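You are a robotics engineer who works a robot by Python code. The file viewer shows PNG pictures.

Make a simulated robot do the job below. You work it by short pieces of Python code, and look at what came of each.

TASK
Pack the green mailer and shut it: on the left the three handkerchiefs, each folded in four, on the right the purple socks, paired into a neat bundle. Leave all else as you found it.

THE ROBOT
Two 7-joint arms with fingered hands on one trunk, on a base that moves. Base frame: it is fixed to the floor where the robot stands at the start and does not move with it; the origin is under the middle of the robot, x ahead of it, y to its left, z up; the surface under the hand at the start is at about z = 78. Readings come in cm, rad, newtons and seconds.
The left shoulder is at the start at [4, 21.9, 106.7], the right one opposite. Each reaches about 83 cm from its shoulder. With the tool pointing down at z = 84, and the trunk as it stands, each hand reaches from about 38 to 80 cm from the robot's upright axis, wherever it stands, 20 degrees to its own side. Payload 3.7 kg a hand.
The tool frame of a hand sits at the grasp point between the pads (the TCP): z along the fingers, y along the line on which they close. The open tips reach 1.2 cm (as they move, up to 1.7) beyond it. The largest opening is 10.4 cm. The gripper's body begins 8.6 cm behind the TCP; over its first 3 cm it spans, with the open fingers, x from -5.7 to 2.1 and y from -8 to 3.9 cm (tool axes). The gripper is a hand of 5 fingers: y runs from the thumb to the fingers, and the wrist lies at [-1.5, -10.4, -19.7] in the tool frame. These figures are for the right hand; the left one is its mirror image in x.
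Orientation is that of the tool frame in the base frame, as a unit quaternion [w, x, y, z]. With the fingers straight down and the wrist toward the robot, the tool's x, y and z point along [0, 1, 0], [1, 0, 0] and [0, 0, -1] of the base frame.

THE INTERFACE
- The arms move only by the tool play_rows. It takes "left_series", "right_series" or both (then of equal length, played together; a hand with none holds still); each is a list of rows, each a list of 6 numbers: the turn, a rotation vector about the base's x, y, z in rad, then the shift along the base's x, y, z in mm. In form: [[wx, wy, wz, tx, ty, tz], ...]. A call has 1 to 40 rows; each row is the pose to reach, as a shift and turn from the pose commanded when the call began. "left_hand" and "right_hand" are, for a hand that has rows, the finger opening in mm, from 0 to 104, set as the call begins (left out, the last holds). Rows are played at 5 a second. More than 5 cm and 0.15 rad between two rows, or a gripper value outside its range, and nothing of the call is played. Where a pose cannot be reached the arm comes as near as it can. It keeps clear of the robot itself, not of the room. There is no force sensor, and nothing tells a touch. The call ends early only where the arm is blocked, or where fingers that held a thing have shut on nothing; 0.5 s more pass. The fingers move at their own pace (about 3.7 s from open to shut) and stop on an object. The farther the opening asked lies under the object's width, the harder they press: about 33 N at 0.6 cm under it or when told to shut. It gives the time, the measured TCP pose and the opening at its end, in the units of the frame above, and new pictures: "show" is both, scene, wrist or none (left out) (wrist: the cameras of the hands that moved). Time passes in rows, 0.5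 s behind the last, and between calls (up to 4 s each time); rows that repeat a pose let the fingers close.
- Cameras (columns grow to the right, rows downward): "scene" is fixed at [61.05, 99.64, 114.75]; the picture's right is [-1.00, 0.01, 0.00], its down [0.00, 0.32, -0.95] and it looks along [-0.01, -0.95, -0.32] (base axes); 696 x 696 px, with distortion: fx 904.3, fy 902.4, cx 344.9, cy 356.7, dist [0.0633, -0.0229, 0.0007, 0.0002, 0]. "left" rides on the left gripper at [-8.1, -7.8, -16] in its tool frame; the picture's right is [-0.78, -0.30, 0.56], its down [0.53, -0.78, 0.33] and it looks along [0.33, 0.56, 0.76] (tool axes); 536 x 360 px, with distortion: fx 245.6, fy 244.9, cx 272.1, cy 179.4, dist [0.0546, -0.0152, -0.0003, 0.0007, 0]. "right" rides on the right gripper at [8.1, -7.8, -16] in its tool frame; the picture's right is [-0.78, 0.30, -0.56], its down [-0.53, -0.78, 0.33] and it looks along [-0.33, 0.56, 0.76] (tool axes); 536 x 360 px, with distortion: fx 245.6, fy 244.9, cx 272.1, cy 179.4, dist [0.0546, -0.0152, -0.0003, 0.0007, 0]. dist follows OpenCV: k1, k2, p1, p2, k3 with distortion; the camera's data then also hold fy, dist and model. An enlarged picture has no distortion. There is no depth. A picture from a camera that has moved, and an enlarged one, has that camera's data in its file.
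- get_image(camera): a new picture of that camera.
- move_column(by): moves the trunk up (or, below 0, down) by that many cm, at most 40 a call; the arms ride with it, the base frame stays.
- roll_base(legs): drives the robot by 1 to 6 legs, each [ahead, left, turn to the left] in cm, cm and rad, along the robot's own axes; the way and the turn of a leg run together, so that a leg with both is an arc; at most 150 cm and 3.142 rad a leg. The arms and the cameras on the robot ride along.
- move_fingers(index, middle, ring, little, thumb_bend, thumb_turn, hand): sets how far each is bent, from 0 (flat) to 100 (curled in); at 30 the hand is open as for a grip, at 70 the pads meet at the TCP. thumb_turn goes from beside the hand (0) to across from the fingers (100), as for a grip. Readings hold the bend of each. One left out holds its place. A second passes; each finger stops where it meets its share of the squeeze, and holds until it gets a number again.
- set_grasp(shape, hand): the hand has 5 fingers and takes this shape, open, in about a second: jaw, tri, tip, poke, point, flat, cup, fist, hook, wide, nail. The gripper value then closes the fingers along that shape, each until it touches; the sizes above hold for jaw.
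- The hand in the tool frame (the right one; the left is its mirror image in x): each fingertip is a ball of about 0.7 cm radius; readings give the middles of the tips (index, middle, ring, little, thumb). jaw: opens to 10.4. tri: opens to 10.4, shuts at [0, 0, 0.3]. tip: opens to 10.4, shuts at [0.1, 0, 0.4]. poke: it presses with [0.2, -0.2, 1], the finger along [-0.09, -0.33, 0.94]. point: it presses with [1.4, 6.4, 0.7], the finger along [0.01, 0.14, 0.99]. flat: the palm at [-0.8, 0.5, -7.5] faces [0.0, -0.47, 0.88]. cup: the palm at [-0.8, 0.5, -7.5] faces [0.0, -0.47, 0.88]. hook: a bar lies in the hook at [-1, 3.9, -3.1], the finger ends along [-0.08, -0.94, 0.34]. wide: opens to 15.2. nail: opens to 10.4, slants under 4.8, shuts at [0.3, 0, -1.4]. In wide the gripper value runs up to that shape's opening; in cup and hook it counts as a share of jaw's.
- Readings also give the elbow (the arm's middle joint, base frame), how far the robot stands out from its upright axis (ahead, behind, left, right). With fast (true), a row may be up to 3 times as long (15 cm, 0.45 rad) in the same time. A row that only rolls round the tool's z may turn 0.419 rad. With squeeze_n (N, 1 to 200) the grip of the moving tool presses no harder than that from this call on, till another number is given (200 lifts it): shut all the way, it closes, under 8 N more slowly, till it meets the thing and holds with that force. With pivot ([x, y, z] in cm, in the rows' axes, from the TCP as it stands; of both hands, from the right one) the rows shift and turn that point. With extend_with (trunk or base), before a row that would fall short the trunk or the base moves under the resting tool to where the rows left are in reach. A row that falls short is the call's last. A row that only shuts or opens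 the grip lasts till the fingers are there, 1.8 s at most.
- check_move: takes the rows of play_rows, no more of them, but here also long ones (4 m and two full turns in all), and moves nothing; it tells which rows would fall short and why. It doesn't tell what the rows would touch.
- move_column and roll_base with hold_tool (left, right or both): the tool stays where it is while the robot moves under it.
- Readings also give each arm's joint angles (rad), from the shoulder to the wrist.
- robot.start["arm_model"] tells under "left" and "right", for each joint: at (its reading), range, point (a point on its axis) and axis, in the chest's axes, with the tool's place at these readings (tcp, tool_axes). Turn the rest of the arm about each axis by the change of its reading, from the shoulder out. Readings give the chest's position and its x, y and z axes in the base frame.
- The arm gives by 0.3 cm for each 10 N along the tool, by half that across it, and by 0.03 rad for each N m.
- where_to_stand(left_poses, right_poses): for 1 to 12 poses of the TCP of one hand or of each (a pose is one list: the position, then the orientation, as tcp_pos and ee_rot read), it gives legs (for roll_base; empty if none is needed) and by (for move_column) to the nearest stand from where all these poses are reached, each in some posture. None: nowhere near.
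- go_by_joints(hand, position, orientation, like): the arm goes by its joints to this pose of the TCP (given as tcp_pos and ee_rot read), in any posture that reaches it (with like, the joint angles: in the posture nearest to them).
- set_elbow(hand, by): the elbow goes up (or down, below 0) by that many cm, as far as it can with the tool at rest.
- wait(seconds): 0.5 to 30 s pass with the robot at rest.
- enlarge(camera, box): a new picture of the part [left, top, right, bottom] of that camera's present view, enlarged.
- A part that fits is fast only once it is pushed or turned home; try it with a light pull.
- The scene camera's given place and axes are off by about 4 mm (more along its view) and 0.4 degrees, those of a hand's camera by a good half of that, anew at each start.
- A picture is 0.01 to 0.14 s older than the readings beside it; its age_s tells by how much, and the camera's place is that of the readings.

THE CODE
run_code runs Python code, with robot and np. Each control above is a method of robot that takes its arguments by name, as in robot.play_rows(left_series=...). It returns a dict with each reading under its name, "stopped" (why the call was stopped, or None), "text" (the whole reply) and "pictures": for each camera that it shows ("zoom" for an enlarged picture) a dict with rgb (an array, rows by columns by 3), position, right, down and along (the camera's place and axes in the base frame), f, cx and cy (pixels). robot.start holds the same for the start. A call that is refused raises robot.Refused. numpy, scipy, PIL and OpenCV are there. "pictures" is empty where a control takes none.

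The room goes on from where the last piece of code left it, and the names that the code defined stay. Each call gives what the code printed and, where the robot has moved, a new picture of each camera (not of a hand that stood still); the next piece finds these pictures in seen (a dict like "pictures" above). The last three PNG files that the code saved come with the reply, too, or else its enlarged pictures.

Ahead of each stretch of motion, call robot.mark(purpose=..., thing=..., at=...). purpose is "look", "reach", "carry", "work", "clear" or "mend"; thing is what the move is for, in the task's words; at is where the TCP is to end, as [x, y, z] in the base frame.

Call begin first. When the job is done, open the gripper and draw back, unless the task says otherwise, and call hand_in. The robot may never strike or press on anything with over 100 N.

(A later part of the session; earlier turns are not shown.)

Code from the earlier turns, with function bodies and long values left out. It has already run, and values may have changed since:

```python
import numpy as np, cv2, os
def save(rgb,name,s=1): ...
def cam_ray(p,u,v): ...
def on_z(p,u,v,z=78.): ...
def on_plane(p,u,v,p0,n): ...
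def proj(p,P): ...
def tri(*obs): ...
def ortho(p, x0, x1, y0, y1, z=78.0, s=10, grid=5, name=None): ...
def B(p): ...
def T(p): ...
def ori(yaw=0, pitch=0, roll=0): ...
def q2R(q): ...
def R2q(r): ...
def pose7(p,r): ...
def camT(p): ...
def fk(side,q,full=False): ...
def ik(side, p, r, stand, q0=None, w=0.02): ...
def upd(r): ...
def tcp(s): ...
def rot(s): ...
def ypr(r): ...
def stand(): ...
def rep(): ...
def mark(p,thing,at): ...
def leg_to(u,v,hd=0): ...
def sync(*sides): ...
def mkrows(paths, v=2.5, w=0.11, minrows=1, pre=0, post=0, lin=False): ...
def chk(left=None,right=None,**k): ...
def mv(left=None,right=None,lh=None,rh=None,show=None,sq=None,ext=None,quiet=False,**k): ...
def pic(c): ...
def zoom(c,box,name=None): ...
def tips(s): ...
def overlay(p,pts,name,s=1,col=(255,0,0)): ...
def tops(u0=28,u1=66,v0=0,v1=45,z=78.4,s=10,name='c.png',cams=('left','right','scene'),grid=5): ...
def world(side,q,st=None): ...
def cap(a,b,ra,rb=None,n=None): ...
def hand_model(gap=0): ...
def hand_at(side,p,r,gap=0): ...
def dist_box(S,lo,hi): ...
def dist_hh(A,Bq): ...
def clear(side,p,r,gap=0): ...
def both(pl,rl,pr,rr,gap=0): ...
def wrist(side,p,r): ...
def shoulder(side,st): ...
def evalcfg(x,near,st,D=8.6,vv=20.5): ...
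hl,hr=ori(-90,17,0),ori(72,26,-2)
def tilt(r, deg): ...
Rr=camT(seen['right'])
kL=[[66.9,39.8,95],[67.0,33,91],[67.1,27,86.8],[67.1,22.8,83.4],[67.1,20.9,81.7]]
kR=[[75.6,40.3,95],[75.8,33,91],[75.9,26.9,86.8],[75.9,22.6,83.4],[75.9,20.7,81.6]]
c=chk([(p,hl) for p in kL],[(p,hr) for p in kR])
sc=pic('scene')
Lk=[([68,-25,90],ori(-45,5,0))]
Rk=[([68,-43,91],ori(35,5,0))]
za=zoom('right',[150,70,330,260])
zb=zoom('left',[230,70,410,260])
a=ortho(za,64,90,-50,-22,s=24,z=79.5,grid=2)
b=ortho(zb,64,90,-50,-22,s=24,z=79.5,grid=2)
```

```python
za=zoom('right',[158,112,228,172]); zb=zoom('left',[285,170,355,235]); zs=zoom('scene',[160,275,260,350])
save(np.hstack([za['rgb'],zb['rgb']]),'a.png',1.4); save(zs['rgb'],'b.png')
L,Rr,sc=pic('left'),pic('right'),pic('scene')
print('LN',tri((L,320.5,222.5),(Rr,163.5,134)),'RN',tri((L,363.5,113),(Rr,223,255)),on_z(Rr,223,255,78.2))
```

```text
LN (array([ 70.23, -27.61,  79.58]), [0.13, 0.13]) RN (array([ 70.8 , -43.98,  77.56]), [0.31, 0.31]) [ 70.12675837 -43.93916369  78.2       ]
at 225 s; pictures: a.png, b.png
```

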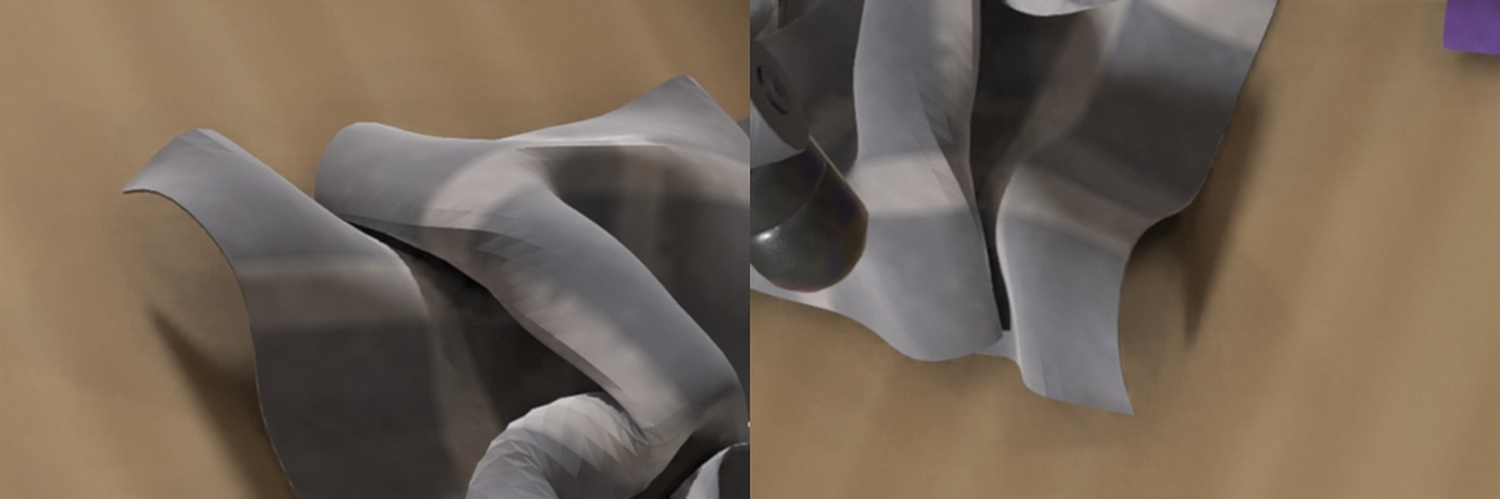

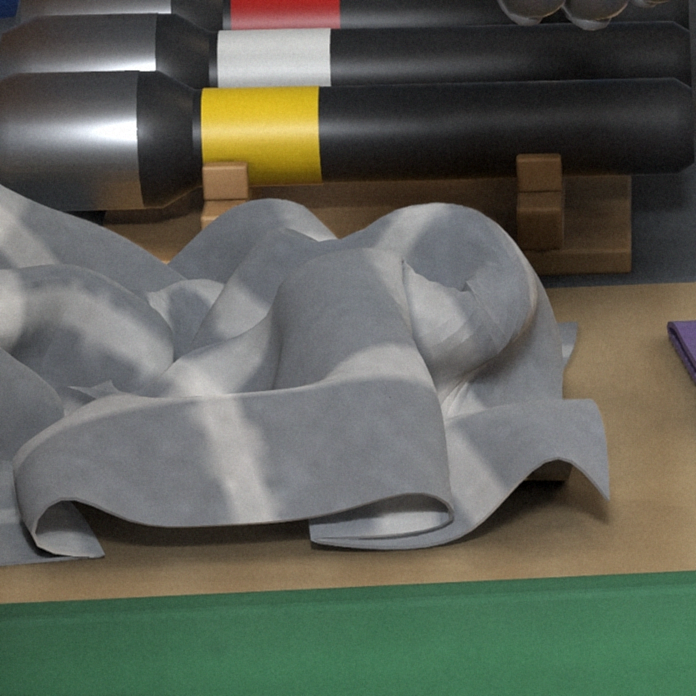

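```python
ol,orr=ori(-88,-0.3,3),ori(40,-0.3,0)
pl,pr=[71.4,-30.6,78.85],[72.45,-41.85,78.8]
print(dist_hh(hand_at('left',pl,ol,3.1),hand_at('right',pr,orr,3.1)), dist_box(hand_at('right',pr,orr,3.1),[66,-70,78],[88,-47,85]))
Lk=[([71.2,-30.2,85],ol)];Rk=[([72.2,-42.2,85],orr)]
c=chk(Lk+[(pl,ol)],Rk+[(pr,orr)])
if 'every row' in c['text']:
    mark('reach','grey handkerchief',pl)
    r=mv(Lk,Rk,v=2.2)
    za=zoom('right',[140,100,320,290]); zb=zoom('left',[230,130,410,320]); save(np.hstack([za['rgb'],zb['rgb']]),'a.png',1.4)
    a=ortho(zb,66,80,-37,-23,s=35,z=79.8,grid=1);b=ortho(za,66,80,-49,-35,s=35,z=78.3,grid=1);save(np.hstack([a,b]),'c.png')
```

```text
2.613655442977766 1.864527487764161
11 rows: left hand would fall short: row 8, 9, 10, 11 (row 8: the arm is stretched; short by 0.5 cm and 0.035 rad; no clear posture reaches the last pose from here; it does with the base 10.0 cm ahead and 0.0 to the left; it does with the tool turned by [0.087, -0.524, 0.0] rad about the base axes; with extend_with the robot looks for a place from which the rows are in reach)
left fingertips at the last pose, as now bent (base frame): [[75.0, -21.9, 78.4], [76.7, -21.6, 78.5], [78.3, -21.3, 78.9], [79.7, -21.3, 80.3], [74.7, -17.2, 78.5]]
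right fingertips at the last pose, as now bent (base frame): [[78.9, -28.4, 78.4], [80.2, -29.5, 78.4], [81.4, -30.6, 78.8], [82.7, -31.4, 80.0], [76.2, -32.3, 78.5]]
at 225 s; pictures: scene
```

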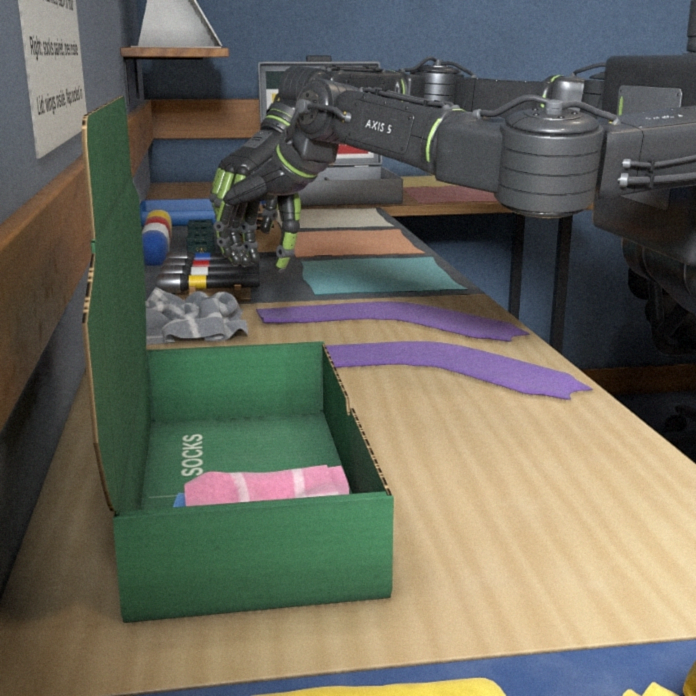

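```python
mark('reach','grey handkerchief',pl)
r=upd(robot.roll_base(legs=[leg_to(9.6,-33)],hold_tool='both')); sync(); rep()
ol=ori(-85,-0.3,3.5); pl=[71.35,-30.6,78.85]
Lk=[([71.2,-30.2,85],ol)];Rk=[([72.2,-42.2,85],orr)]
c=chk(Lk+[(pl,ol)],Rk+[(pr,orr)])
if 'every row' in c['text']:
    r=mv(Lk,Rk,v=2.2)
    za=zoom('right',[140,100,320,290]); zb=zoom('left',[230,130,410,320]); save(np.hstack([za['rgb'],zb['rgb']]),'a.png',1.4)
    a=ortho(zb,66,80,-37,-23,s=35,z=79.8,grid=1);b=ortho(za,66,80,-49,-35,s=35,z=78.3,grid=1);save(np.hstack([a,b]),'c.png')
```

```text
t 228.2 stopped None stand [  9.3 -33.2   0.2 106.7]
left [ 67.98 -24.68  90.04] ypr [-45.    5.3   0. ] gap 3.3 elbow [ 40.   6. 105.] q [ 1.48  0.63 -1.37  1.53  1.41 -0.98  0.12]
right [ 68.04 -42.69  91.03] ypr [35.  5.  0.] gap 3.08 elbow [ 39. -73. 110.] q [ 1.69  0.68 -1.64  1.6   1.39 -0.88  0.41]
10 rows: every row is in reach
left fingertips at the last pose, as now bent (base frame): [[75.1, -22.1, 78.4], [76.8, -21.7, 78.5], [78.4, -21.4, 78.9], [79.8, -21.2, 80.3], [74.6, -17.4, 78.6]]
right fingertips at the last pose, as now bent (base frame): [[78.9, -28.7, 78.3], [80.2, -29.8, 78.3], [81.4, -30.8, 78.7], [82.7, -31.6, 79.9], [76.3, -32.6, 78.4]]
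t 230.2 stopped None stand [  9.4 -33.2   0.2 106.7]
left [ 71.26 -30.25  84.99] ypr [-85.2   0.    3.3] gap 3.3 elbow [ 45.  -6. 103.] q [ 1.42  0.22 -1.26  0.82  1.77 -1.24 -1.  ]
right [ 72.11 -42.29  84.93] ypr [40.1 -0.3  0.1] gap 3.08 elbow [ 42. -69. 106.] q [ 1.56  0.52 -1.62  1.27  1.54 -0.88  0.07]
at 230 s; pictures: scene, right, left, a.png, c.png
```

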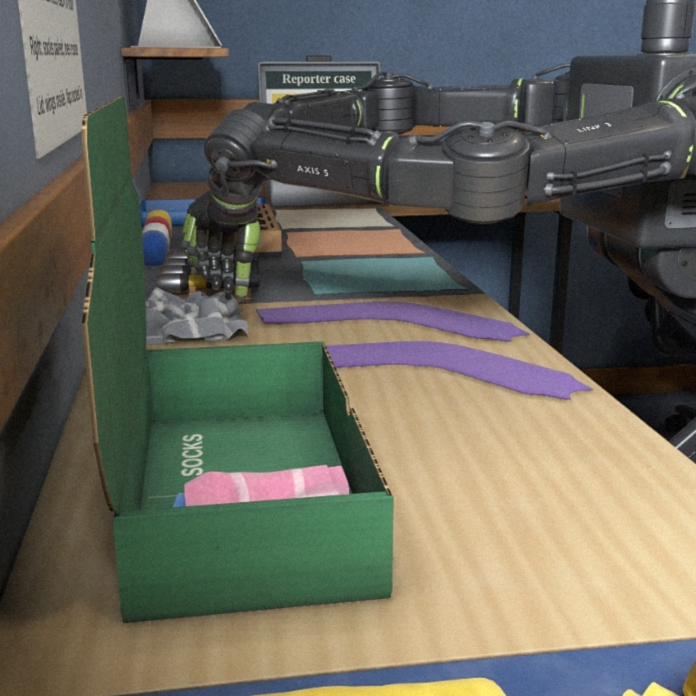

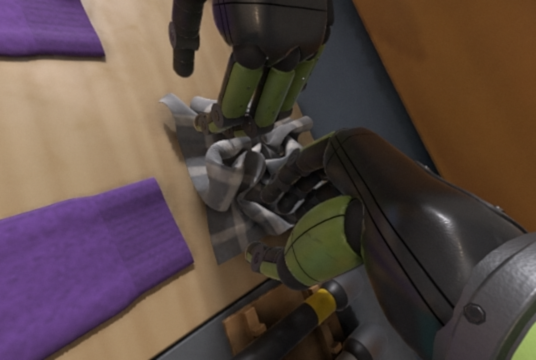

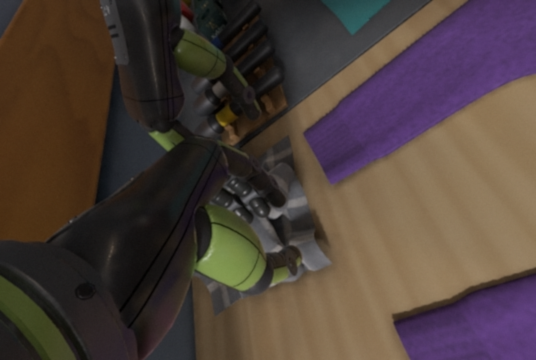

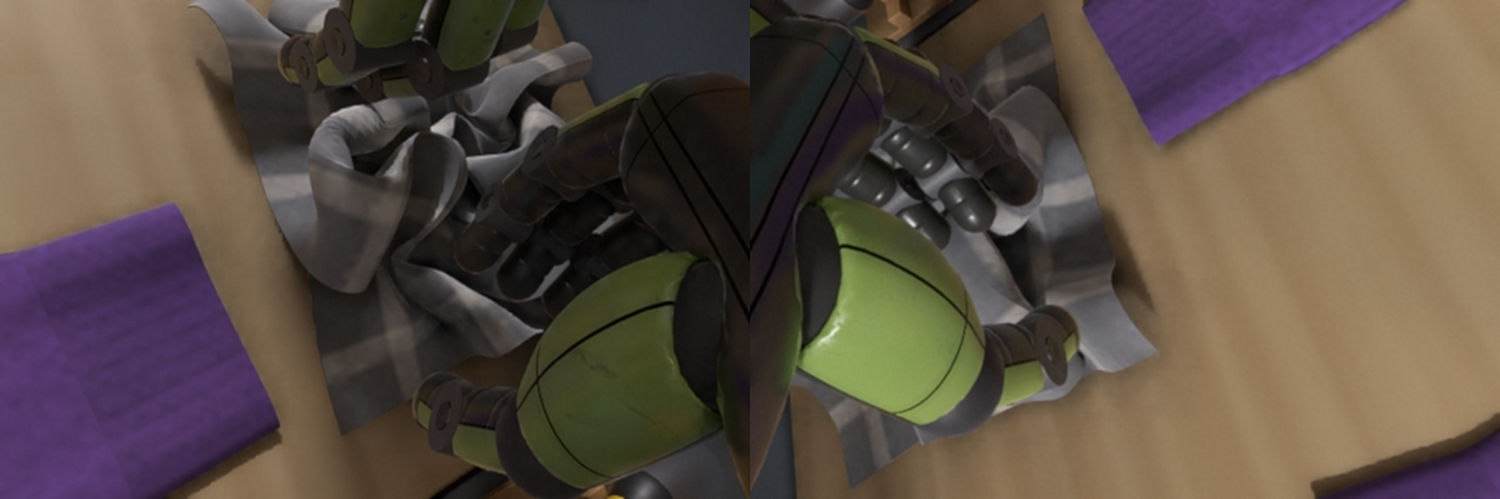

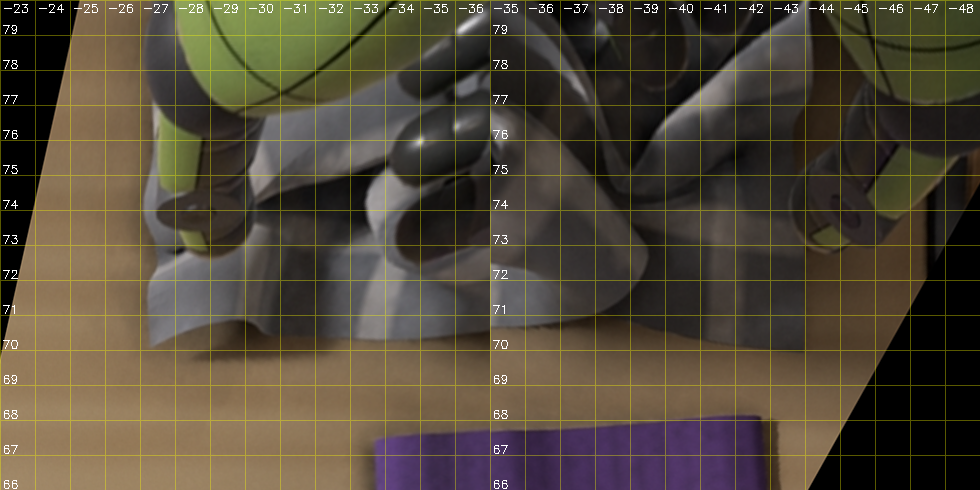

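```python
pl=[71.3,-30.35,78.87]; pr=[72.45,-41.9,78.8]
r=mv([([71.3,-30.35,81.5],ol),(pl,ol)],[([72.4,-41.9,81.5],orr),(pr,orr)],v=1.6)
za=zoom('right',[190,170,310,290]); zb=zoom('left',[240,170,360,290]); save(np.hstack([zb['rgb'],za['rgb']]),'a.png',1.4)
zoom('scene',[160,260,280,360],'b.png');zoom('right',[150,70,270,170],'c.png');
```

```text
t 231.7 stopped None stand [  9.4 -33.2   0.2 106.9]
left [ 71.33 -30.49  79.39] ypr [-85.    0.2   3.7] gap 3.36 elbow [ 44.  -7. 100.] q [ 1.32  0.18 -1.25  0.75  1.74 -1.17 -1.09]
right [ 72.49 -41.94  79.32] ypr [40.   0.1 -0.1] gap 3.16 elbow [ 42. -68. 104.] q [ 1.46  0.48 -1.65  1.21  1.49 -0.77  0.05]
at 232 s; pictures: scene, right, left, a.png, b.png, c.png
```

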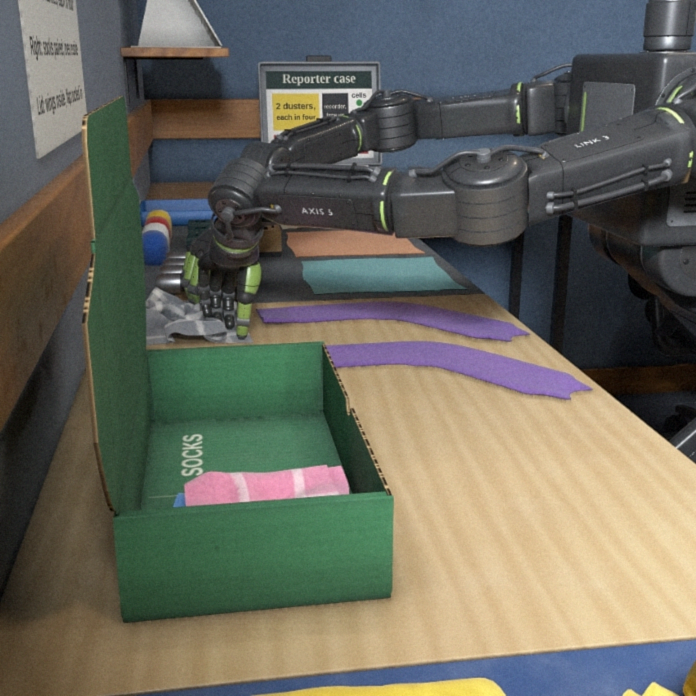

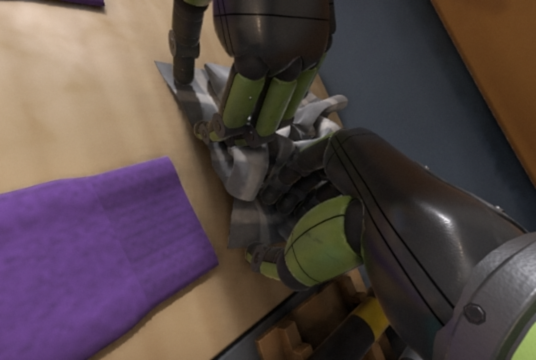

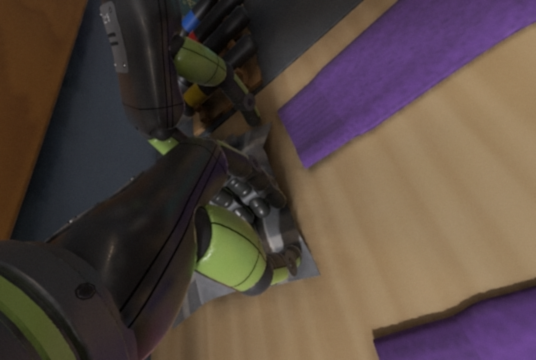

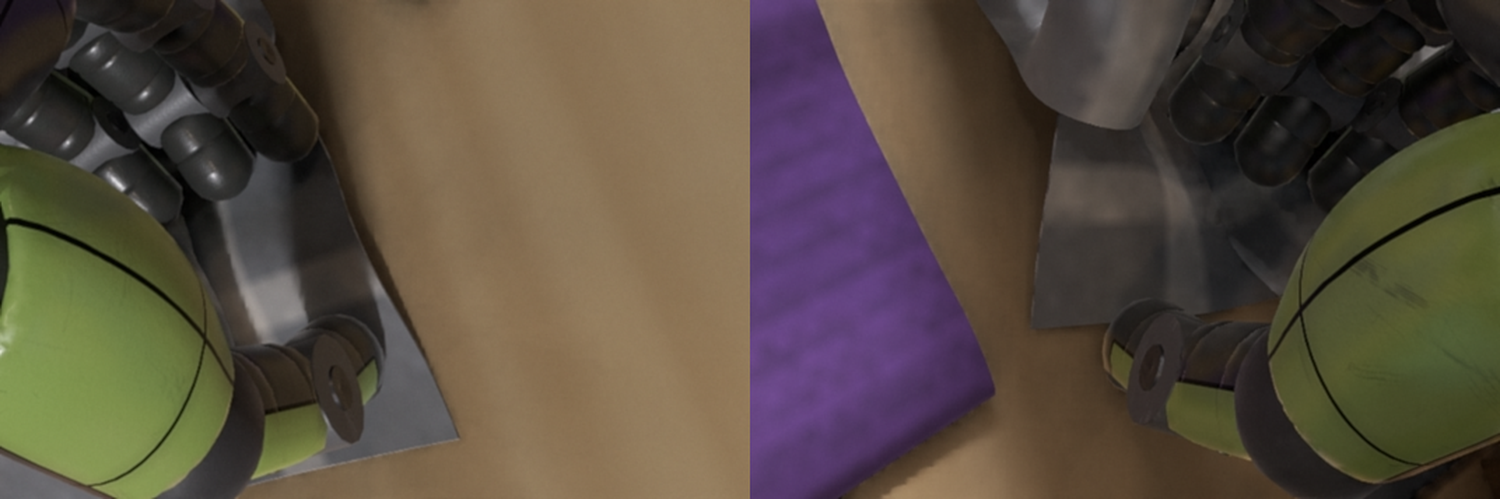

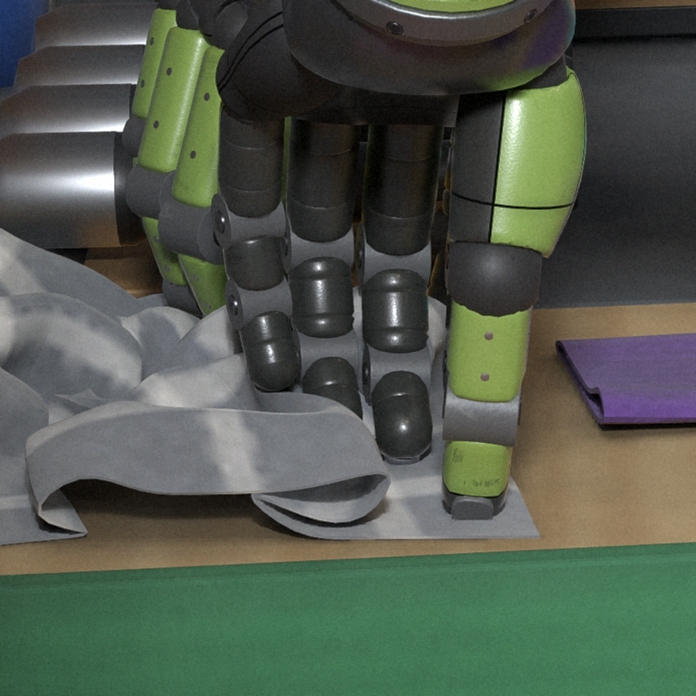

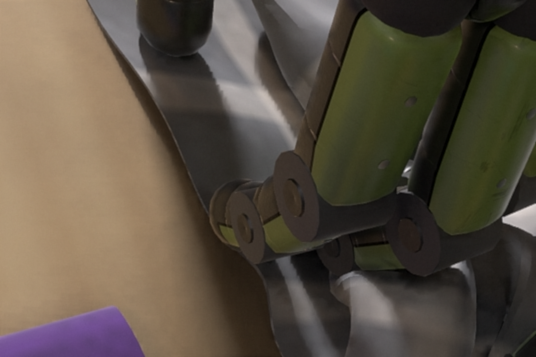

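```python
im=ortho(za,67,77,-47,-37,s=60,z=78.15,grid=1)
for t in tips('right'): cv2.circle(im,(int((-37-t[1])*60),int((77-t[0])*60)),5,(255,0,0),-1)
im2=ortho(zb,67,77,-35,-25,s=60,z=78.15,grid=1)
for t in tips('left'): cv2.circle(im2,(int((-25-t[1])*60),int((77-t[0])*60)),5,(255,0,0),-1)
save(np.hstack([im2,im]),'a.png'); zoom('left',[225,95,305,175],'b.png');
```

```text
at 232 s; pictures: a.png, b.png
```

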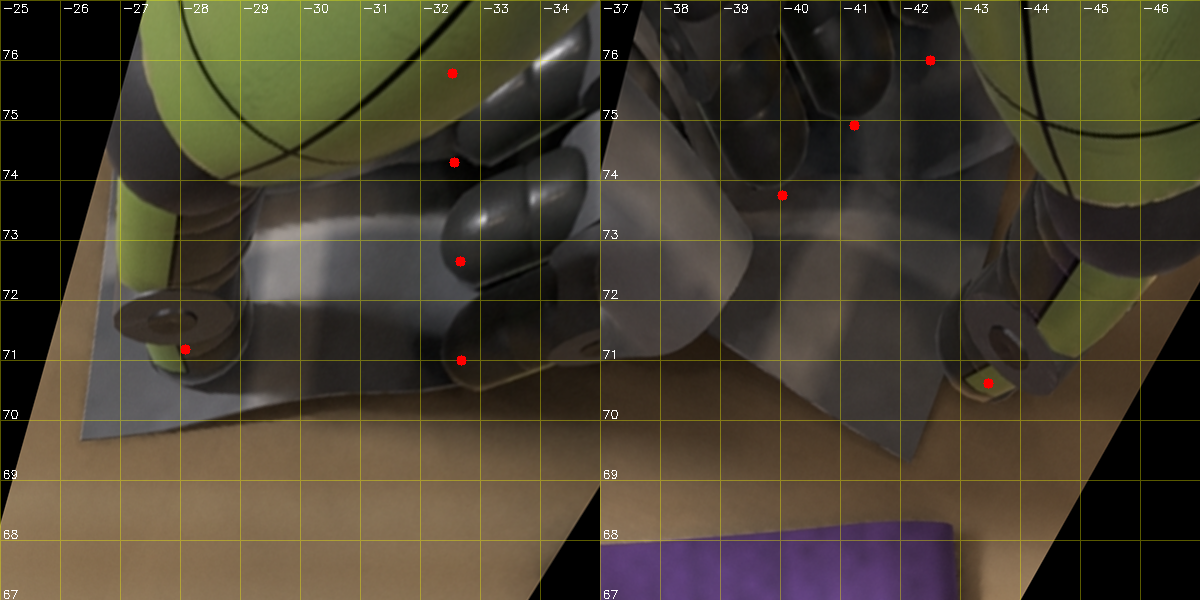

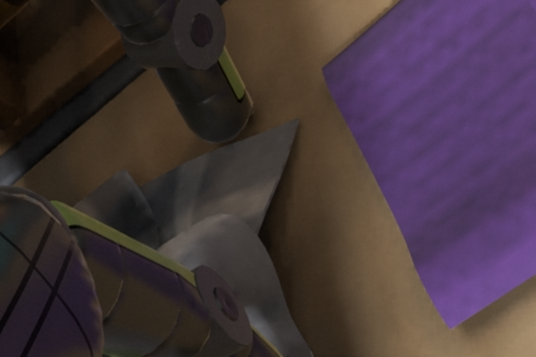

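```python
mark('mend','grey handkerchief',[72.3,-41.2,79.3])
orr=ori(25,-0.3,0)
r=mv(None,[([72.3,-41.7,80.8],None),([72.2,-41.4,81.2],orr)],v=1.2)
print(dist_hh(hand_at('left',tcp('left'),ol,3.3),hand_at('right',[72.3,-41,79.3],orr,3.1)))
za=zoom('right',[190,170,310,290])
im=ortho(za,67,77,-47,-37,s=60,z=78.15,grid=1)
for t in tips('right'): cv2.circle(im,(int((-37-t[1])*60),int((77-t[0])*60)),5,(255,0,0),-1)
save(im,'a.png'); zoom('left',[225,95,305,175],'b.png');
```

```text
t 234.1 stopped None stand [  9.4 -33.2   0.2 106.6]
left [ 71.38 -30.49  79.46] ypr [-85.1   0.3   3.5] gap 3.02 elbow [ 44.  -7. 100.] q [ 1.35  0.19 -1.3   0.75  1.78 -1.16 -1.09]
right [ 72.2  -41.44  81.12] ypr [25.2 -0.3  0.1] gap 3.12 elbow [ 43. -68. 106.] q [ 1.55  0.48 -1.73  1.32  1.27 -0.83  0.56]
2.6939290727774736
at 234 s; pictures: scene, right, left, a.png, b.png
```

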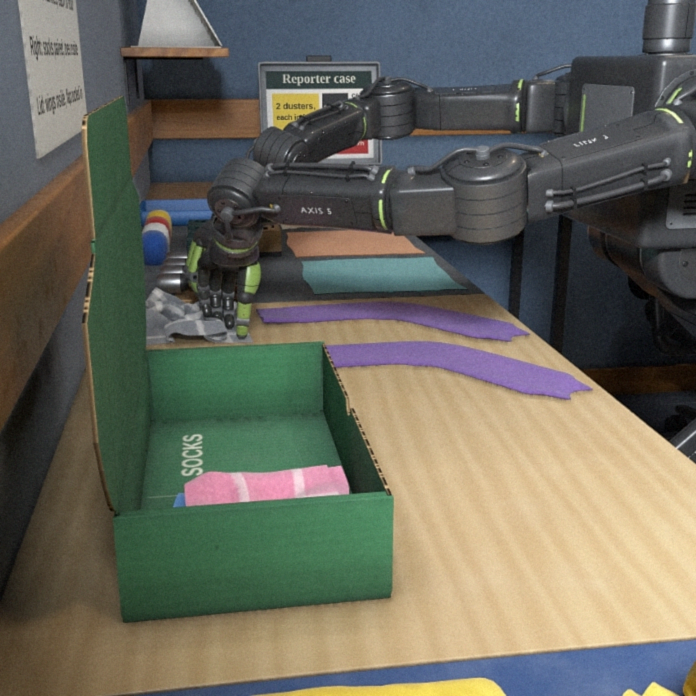

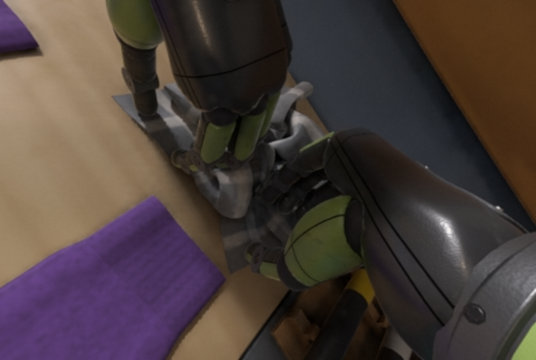

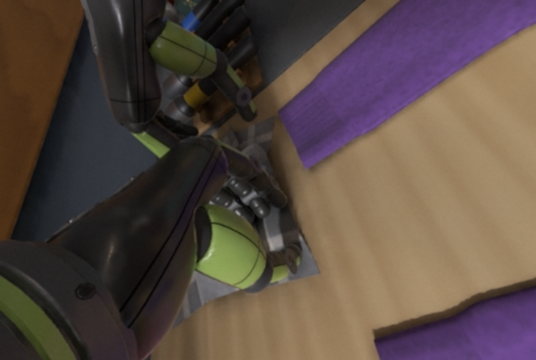

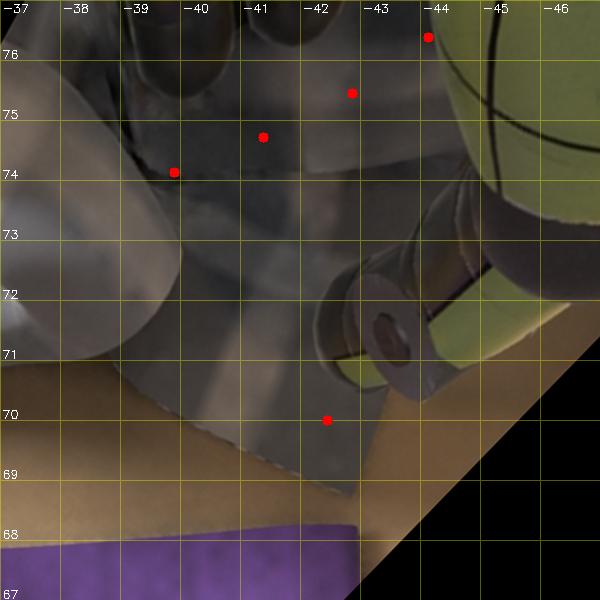

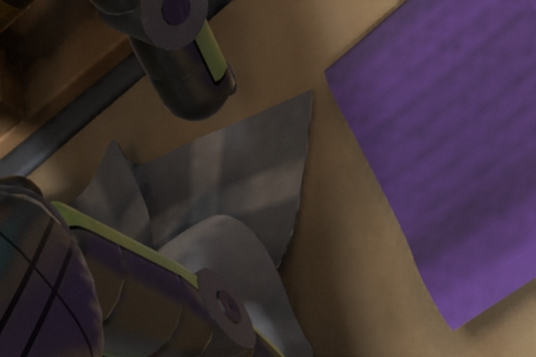

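```python
r=mv(None,[([71.35,-41.65,81.0],orr)],rh=29,v=0.5,quiet=True)
r=mv(None,[([71.3,-41.65,78.8],orr)],v=1.2)
za=zoom('right',[190,170,310,290],'a.png')
r=mv([([71.4,-30.35,78.9],None)],[(None,None)],lh=0,rh=0,post=4)
print(r['left_fingertips'],r['right_fingertips'])
za=zoom('right',[190,170,310,290]); zb=zoom('left',[240,170,360,290]); save(np.hstack([zb['rgb'],za['rgb']]),'b.png',1.4)
zoom('scene',[160,260,280,360],'c.png');
```

```text
t 235.9 stopped None stand [  9.4 -33.2   0.2 106.6]
left [ 71.34 -30.49  79.43] ypr [-85.1   0.1   3.7] gap 3.26 elbow [ 44.  -7. 100.] q [ 1.35  0.19 -1.3   0.75  1.78 -1.16 -1.09]
right [ 71.39 -41.66  79.28] ypr [25.2  0.1  0.1] gap 2.86 elbow [ 42. -68. 105.] q [ 1.52  0.5  -1.74  1.36  1.21 -0.8   0.6 ]
!! left off by [ 0.04 -0.22  0.6 ] 0.008
t 237.4 stopped None stand [  9.4 -33.2   0.2 106.6]
left [ 71.44 -30.57  79.5 ] ypr [-85.1   0.1   3.7] gap 0.0 elbow [ 44.  -7. 100.] q [ 1.35  0.18 -1.3   0.73  1.79 -1.17 -1.1 ]
right [ 71.34 -41.66  79.32] ypr [25.2 -0.3  0.2] gap 0.0 elbow [ 42. -68. 105.] q [ 1.52  0.49 -1.74  1.35  1.22 -0.81  0.59]
[[-0.64, 0.49, 0.58], [1.22, 0.31, 0.52], [2.73, 0.0, -0.04], [4.2, 0.2, -1.21], [-0.02, -0.99, 0.52]] [[0.67, 0.39, 0.41], [-1.04, 0.42, 0.39], [-2.72, 0.01, 0.05], [-4.32, 0.25, -1.26], [-0.09, -1.21, 0.42]]
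at 238 s; pictures: scene, right, left, a.png, b.png, c.png
```

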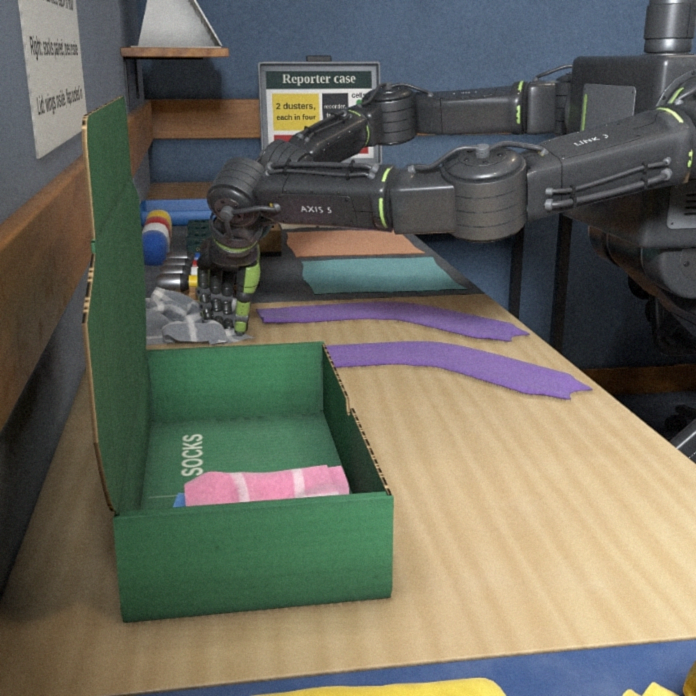

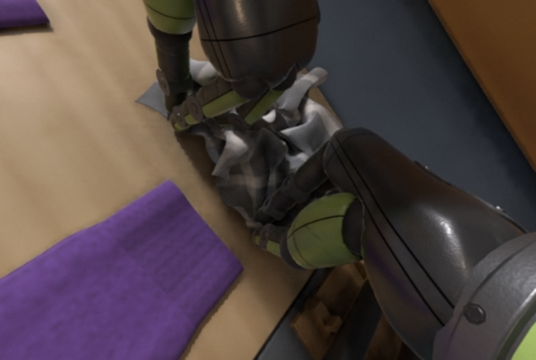

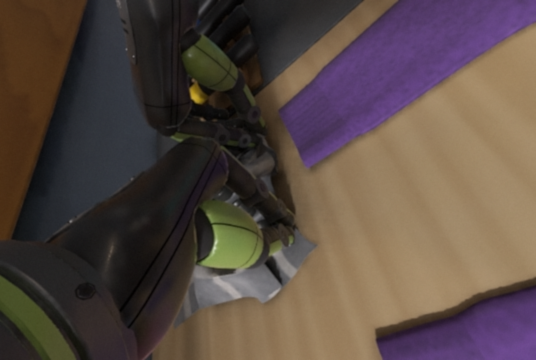

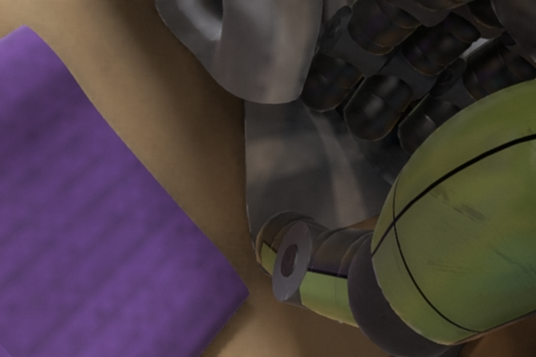

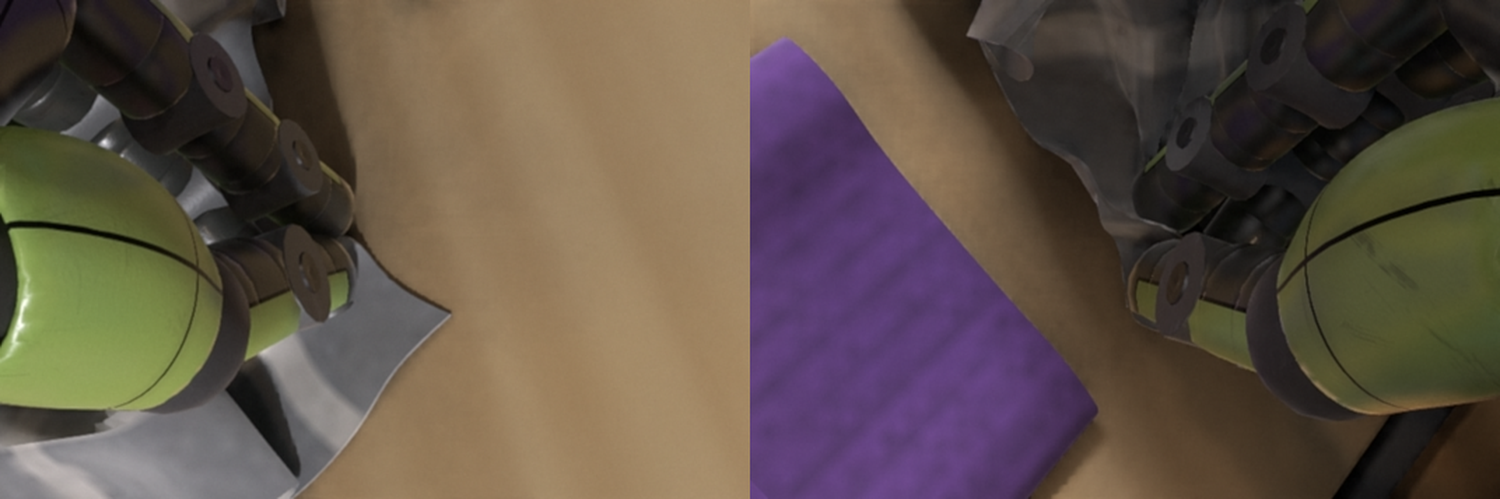

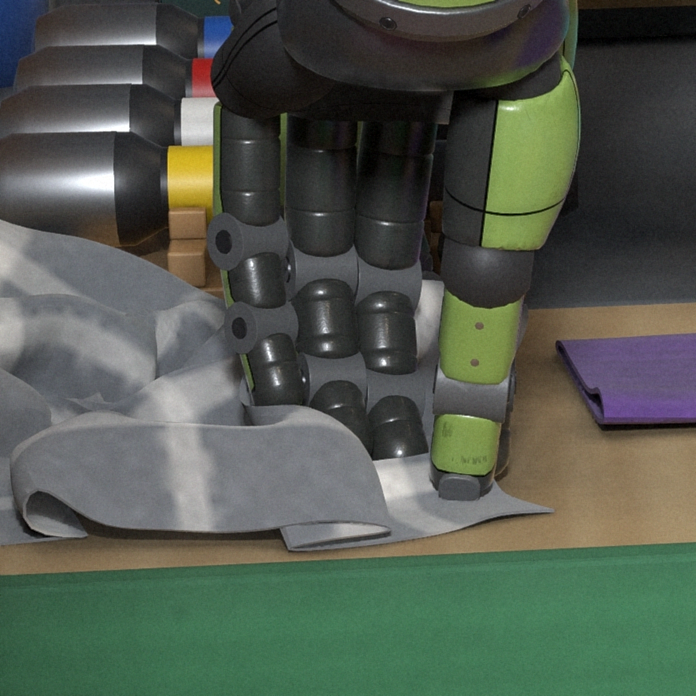

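```python
mark('carry','grey handkerchief',[70,-23,91])
r=mv([([71.3,-29.8,83],None),([70.5,-24,91],ori(-80,0,10))],[([71.3,-41.3,83],None),([70.5,-40.5,91],ori(35,3,0))],v=1.8)
print(r['left_fingertips'],r['right_fingertips'])
zoom('scene',[120,180,340,380],'a.png');
```

```text
t 240.5 stopped None stand [  9.4 -33.2   0.2 107. ]
left [ 70.55 -23.96  90.96] ypr [-80.3   0.2   9.8] gap 0.0 elbow [ 43.   2. 105.] q [ 1.47  0.47 -1.24  1.16  1.71 -1.21 -0.84]
right [ 70.56 -40.58  90.93] ypr [34.7  2.7  0.2] gap 0.0 elbow [ 42. -70. 110.] q [ 1.66  0.55 -1.61  1.43  1.44 -0.92  0.34]
[[-0.59, 0.46, 0.52], [1.2, 0.16, 0.43], [2.76, -0.05, 0.03], [4.2, 0.2, -1.21], [0.0, -0.71, 0.36]] [[0.58, 0.36, 0.41], [-1.04, 0.23, 0.47], [-2.72, 0.01, 0.05], [-4.34, 0.06, -1.18], [-0.06, -0.84, 0.44]]
at 241 s; pictures: scene, right, left, a.png
```

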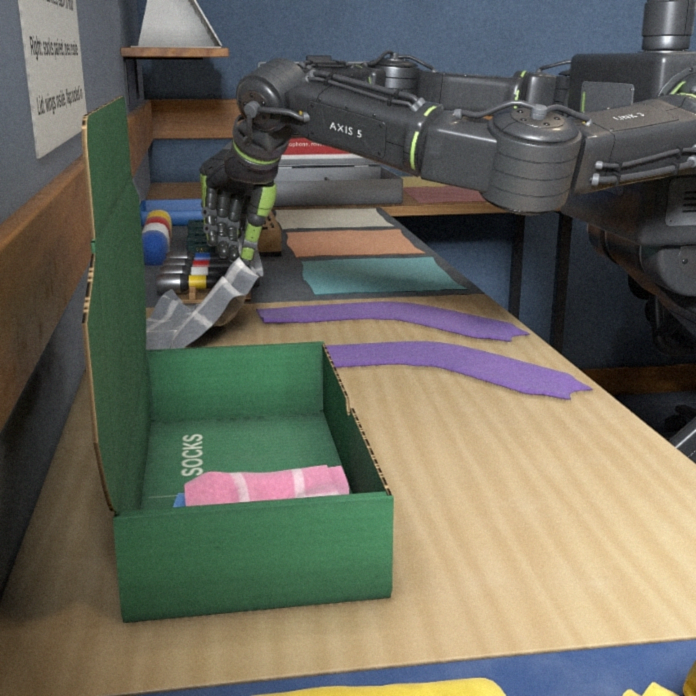

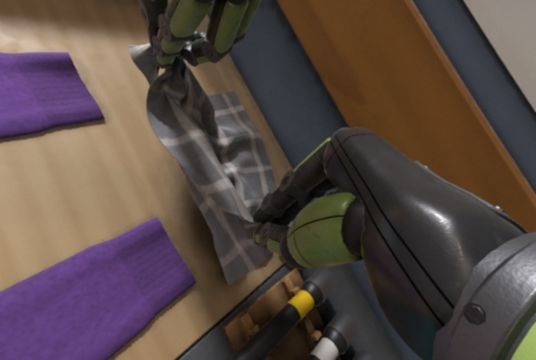

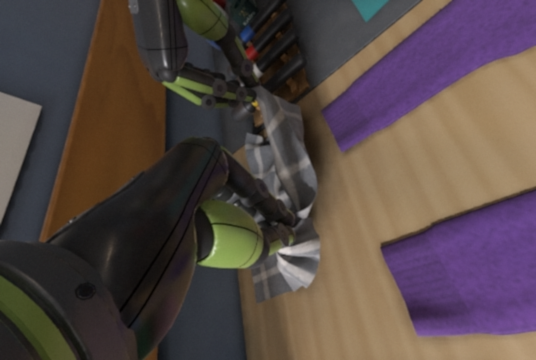

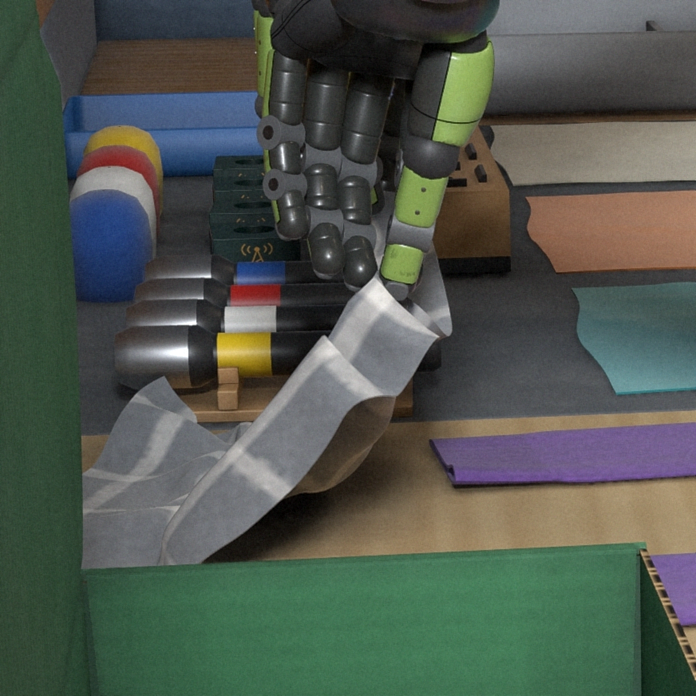

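```python
Lk=[([70.5,-21,99],ori(-75,3,12)),([69,-19.3,107.5],ori(-68,5,12)),([58,-19,108.5],ori(-62,5,0))];Rk=[([70.5,-40.3,99],ori(40,6)),([69,-40.3,107.5],ori(45,12)),([58,-40.2,108.5],ori(45,8))]
c=chk(Lk,Rk)
if 'every row' in c['text']:
    mark('carry','grey handkerchief',[58,-19,108.5])
    r=mv(Lk,Rk,v=2.4,post=1)
    zoom('scene',[230,80,530,400],'a.png'); zoom('right',[80,0,330,360],'b.png');zoom('left',[220,0,470,360],'c.png');
```

```text
13 rows: every row is in reach
left fingertips at the last pose, as now bent (base frame): [[60.0, -11.0, 108.0], [61.3, -9.6, 108.1], [62.3, -8.6, 108.5], [63.7, -7.8, 109.7], [59.8, -9.7, 108.0]]
right fingertips at the last pose, as now bent (base frame): [[63.0, -30.6, 108.1], [64.3, -31.6, 108.1], [65.6, -32.9, 108.4], [66.7, -33.9, 109.6], [62.9, -32.0, 107.9]]
t 244.1 stopped None stand [  9.4 -33.2   0.2 106.7]
left [ 58.03 -19.08 108.56] ypr [-62.    5.    0.1] gap 0.0 elbow [ 36.  11. 112.] q [ 1.77  0.8  -1.16  1.62  1.88 -1.39 -0.16]
right [ 58.05 -40.18 108.38] ypr [44.7  8.3  0.2] gap 0.0 elbow [ 36. -75. 116.] q [ 1.97  0.74 -1.43  1.79  1.69 -1.15  0.37]
at 247 s; pictures: scene, right, left, a.png, b.png, c.png
```

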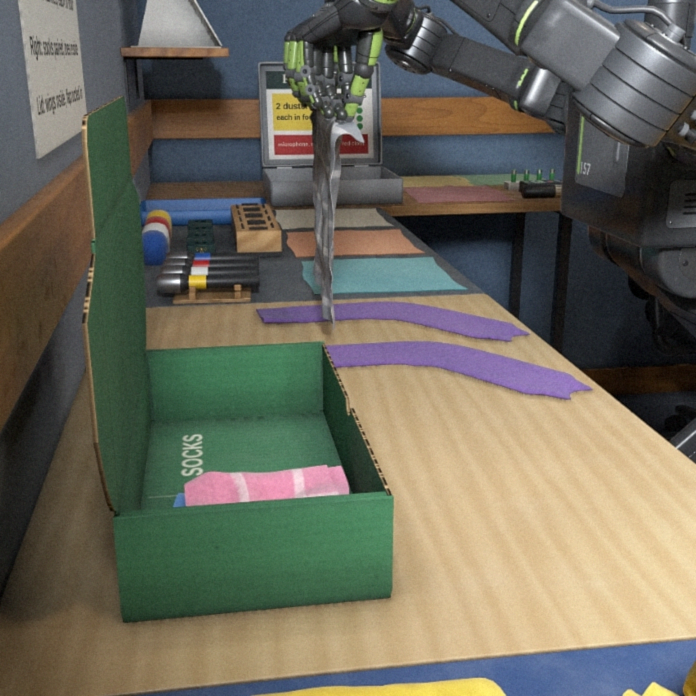

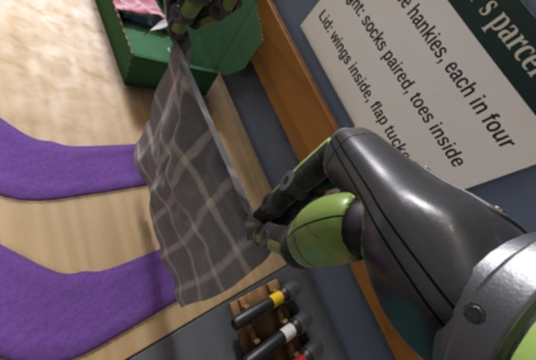

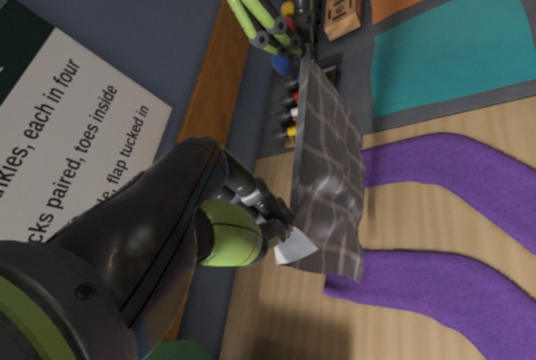

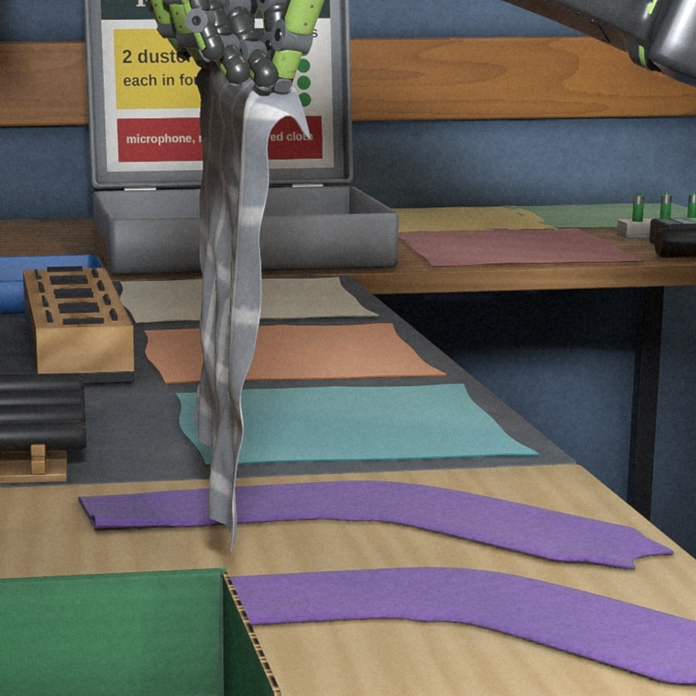

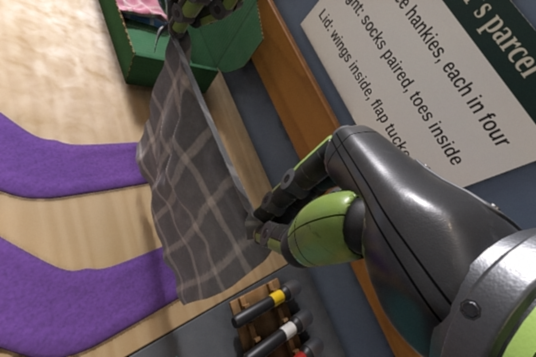

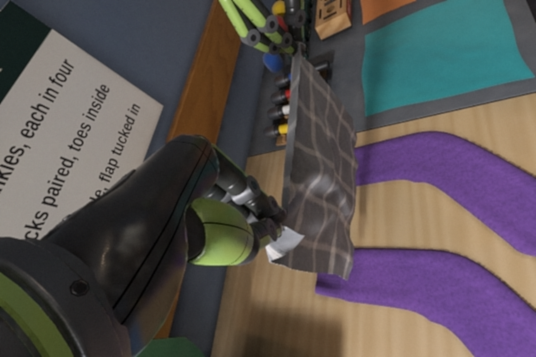

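```python
mark('carry','grey handkerchief',[43.5,35.3,107.5])
r=mv([([43.6,-22.5,107.8],ori(-58,4,-3))],[([43.6,-43.7,107.8],ori(45,6))],v=2.6,quiet=True)
r=upd(robot.roll_base(legs=[leg_to(9.6,24.7)])); sync(); rep()
sc,L,Rr=[pic(k) for k in('scene','left','right')]
zoom('scene',[436,100,696,640],'a.png');
```

```text
t 253.3 stopped None stand [ 10.3  25.2  -0.5 106.7]
left [ 44.23  35.3  107.84] ypr [-58.4   4.2  -3. ] gap 0.0 elbow [ 33.  72. 113.] q [ 1.85  0.95 -1.11  2.15  1.92 -1.33  0.35]
right [ 44.01  14.14 107.73] ypr [44.3  6.2  0.2] gap 0.0 elbow [ 30. -22. 116.] q [ 2.09  1.01 -1.34  2.26  1.82 -1.25  0.62]
at 256 s; pictures: scene, right, left, a.png
```

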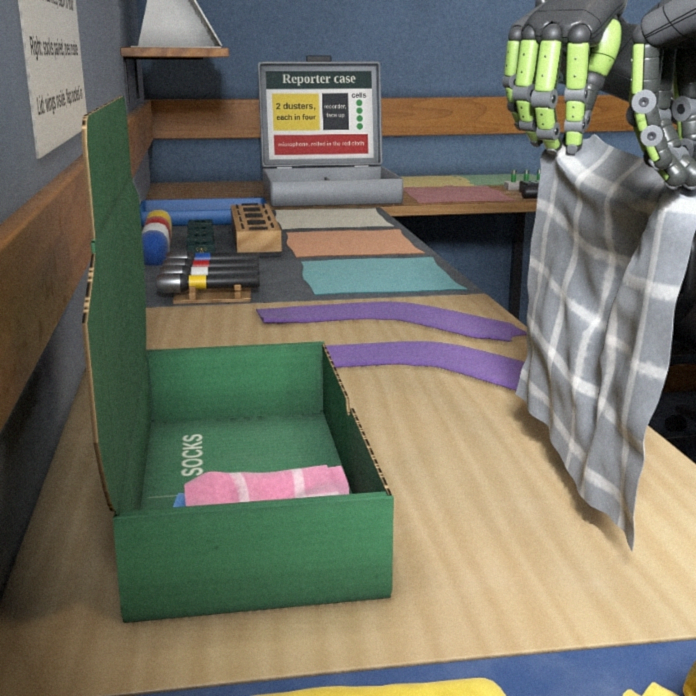

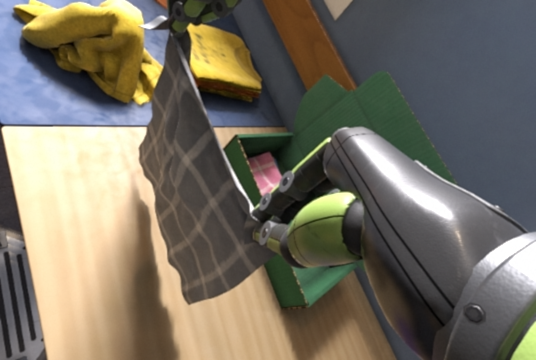

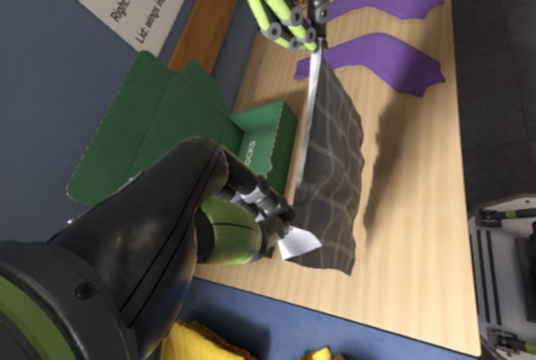

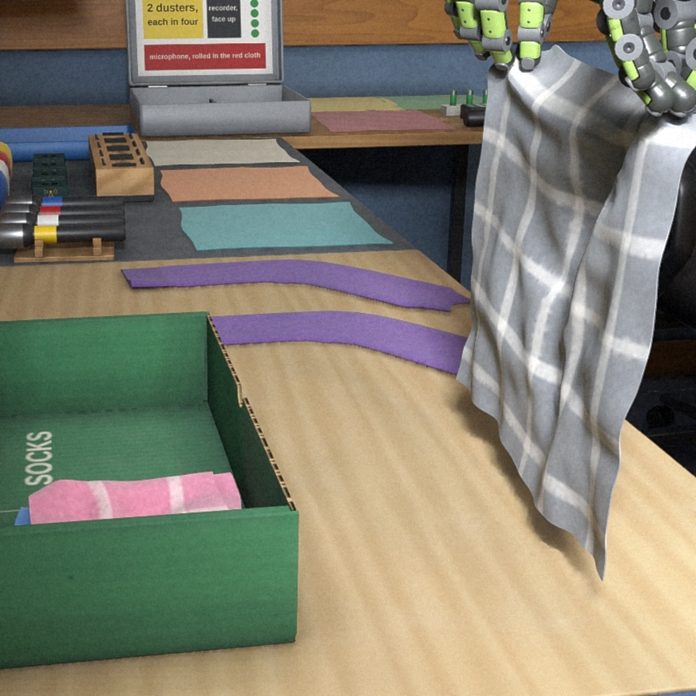

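```python
print('LB',tri((sc,632,550),(L,351,276)),tri((L,351,276),(Rr,139,152)),'RB',tri((sc,516,391),(Rr,189,304)),tri((L,361,118),(Rr,189,304)))
print('LT',tri((L,322,245),(Rr,141,26)))
zoom('left',[260,20,400,290],'a.png');zoom('right',[110,0,310,330],'b.png');
```

```text
LB (array([46.16, 36.23, 81.08]), [0.34, 0.34]) (array([46.22, 36.01, 80.69]), [0.34, 0.34]) RB (array([45.17,  9.4 , 82.93]), [0.09, 0.09]) (array([44.53,  9.75, 87.11]), [0.65, 0.65])
LT (array([ 41.35,  35.93, 105.33]), [0.0, 0.0])
at 262 s; pictures: a.png, b.png
```

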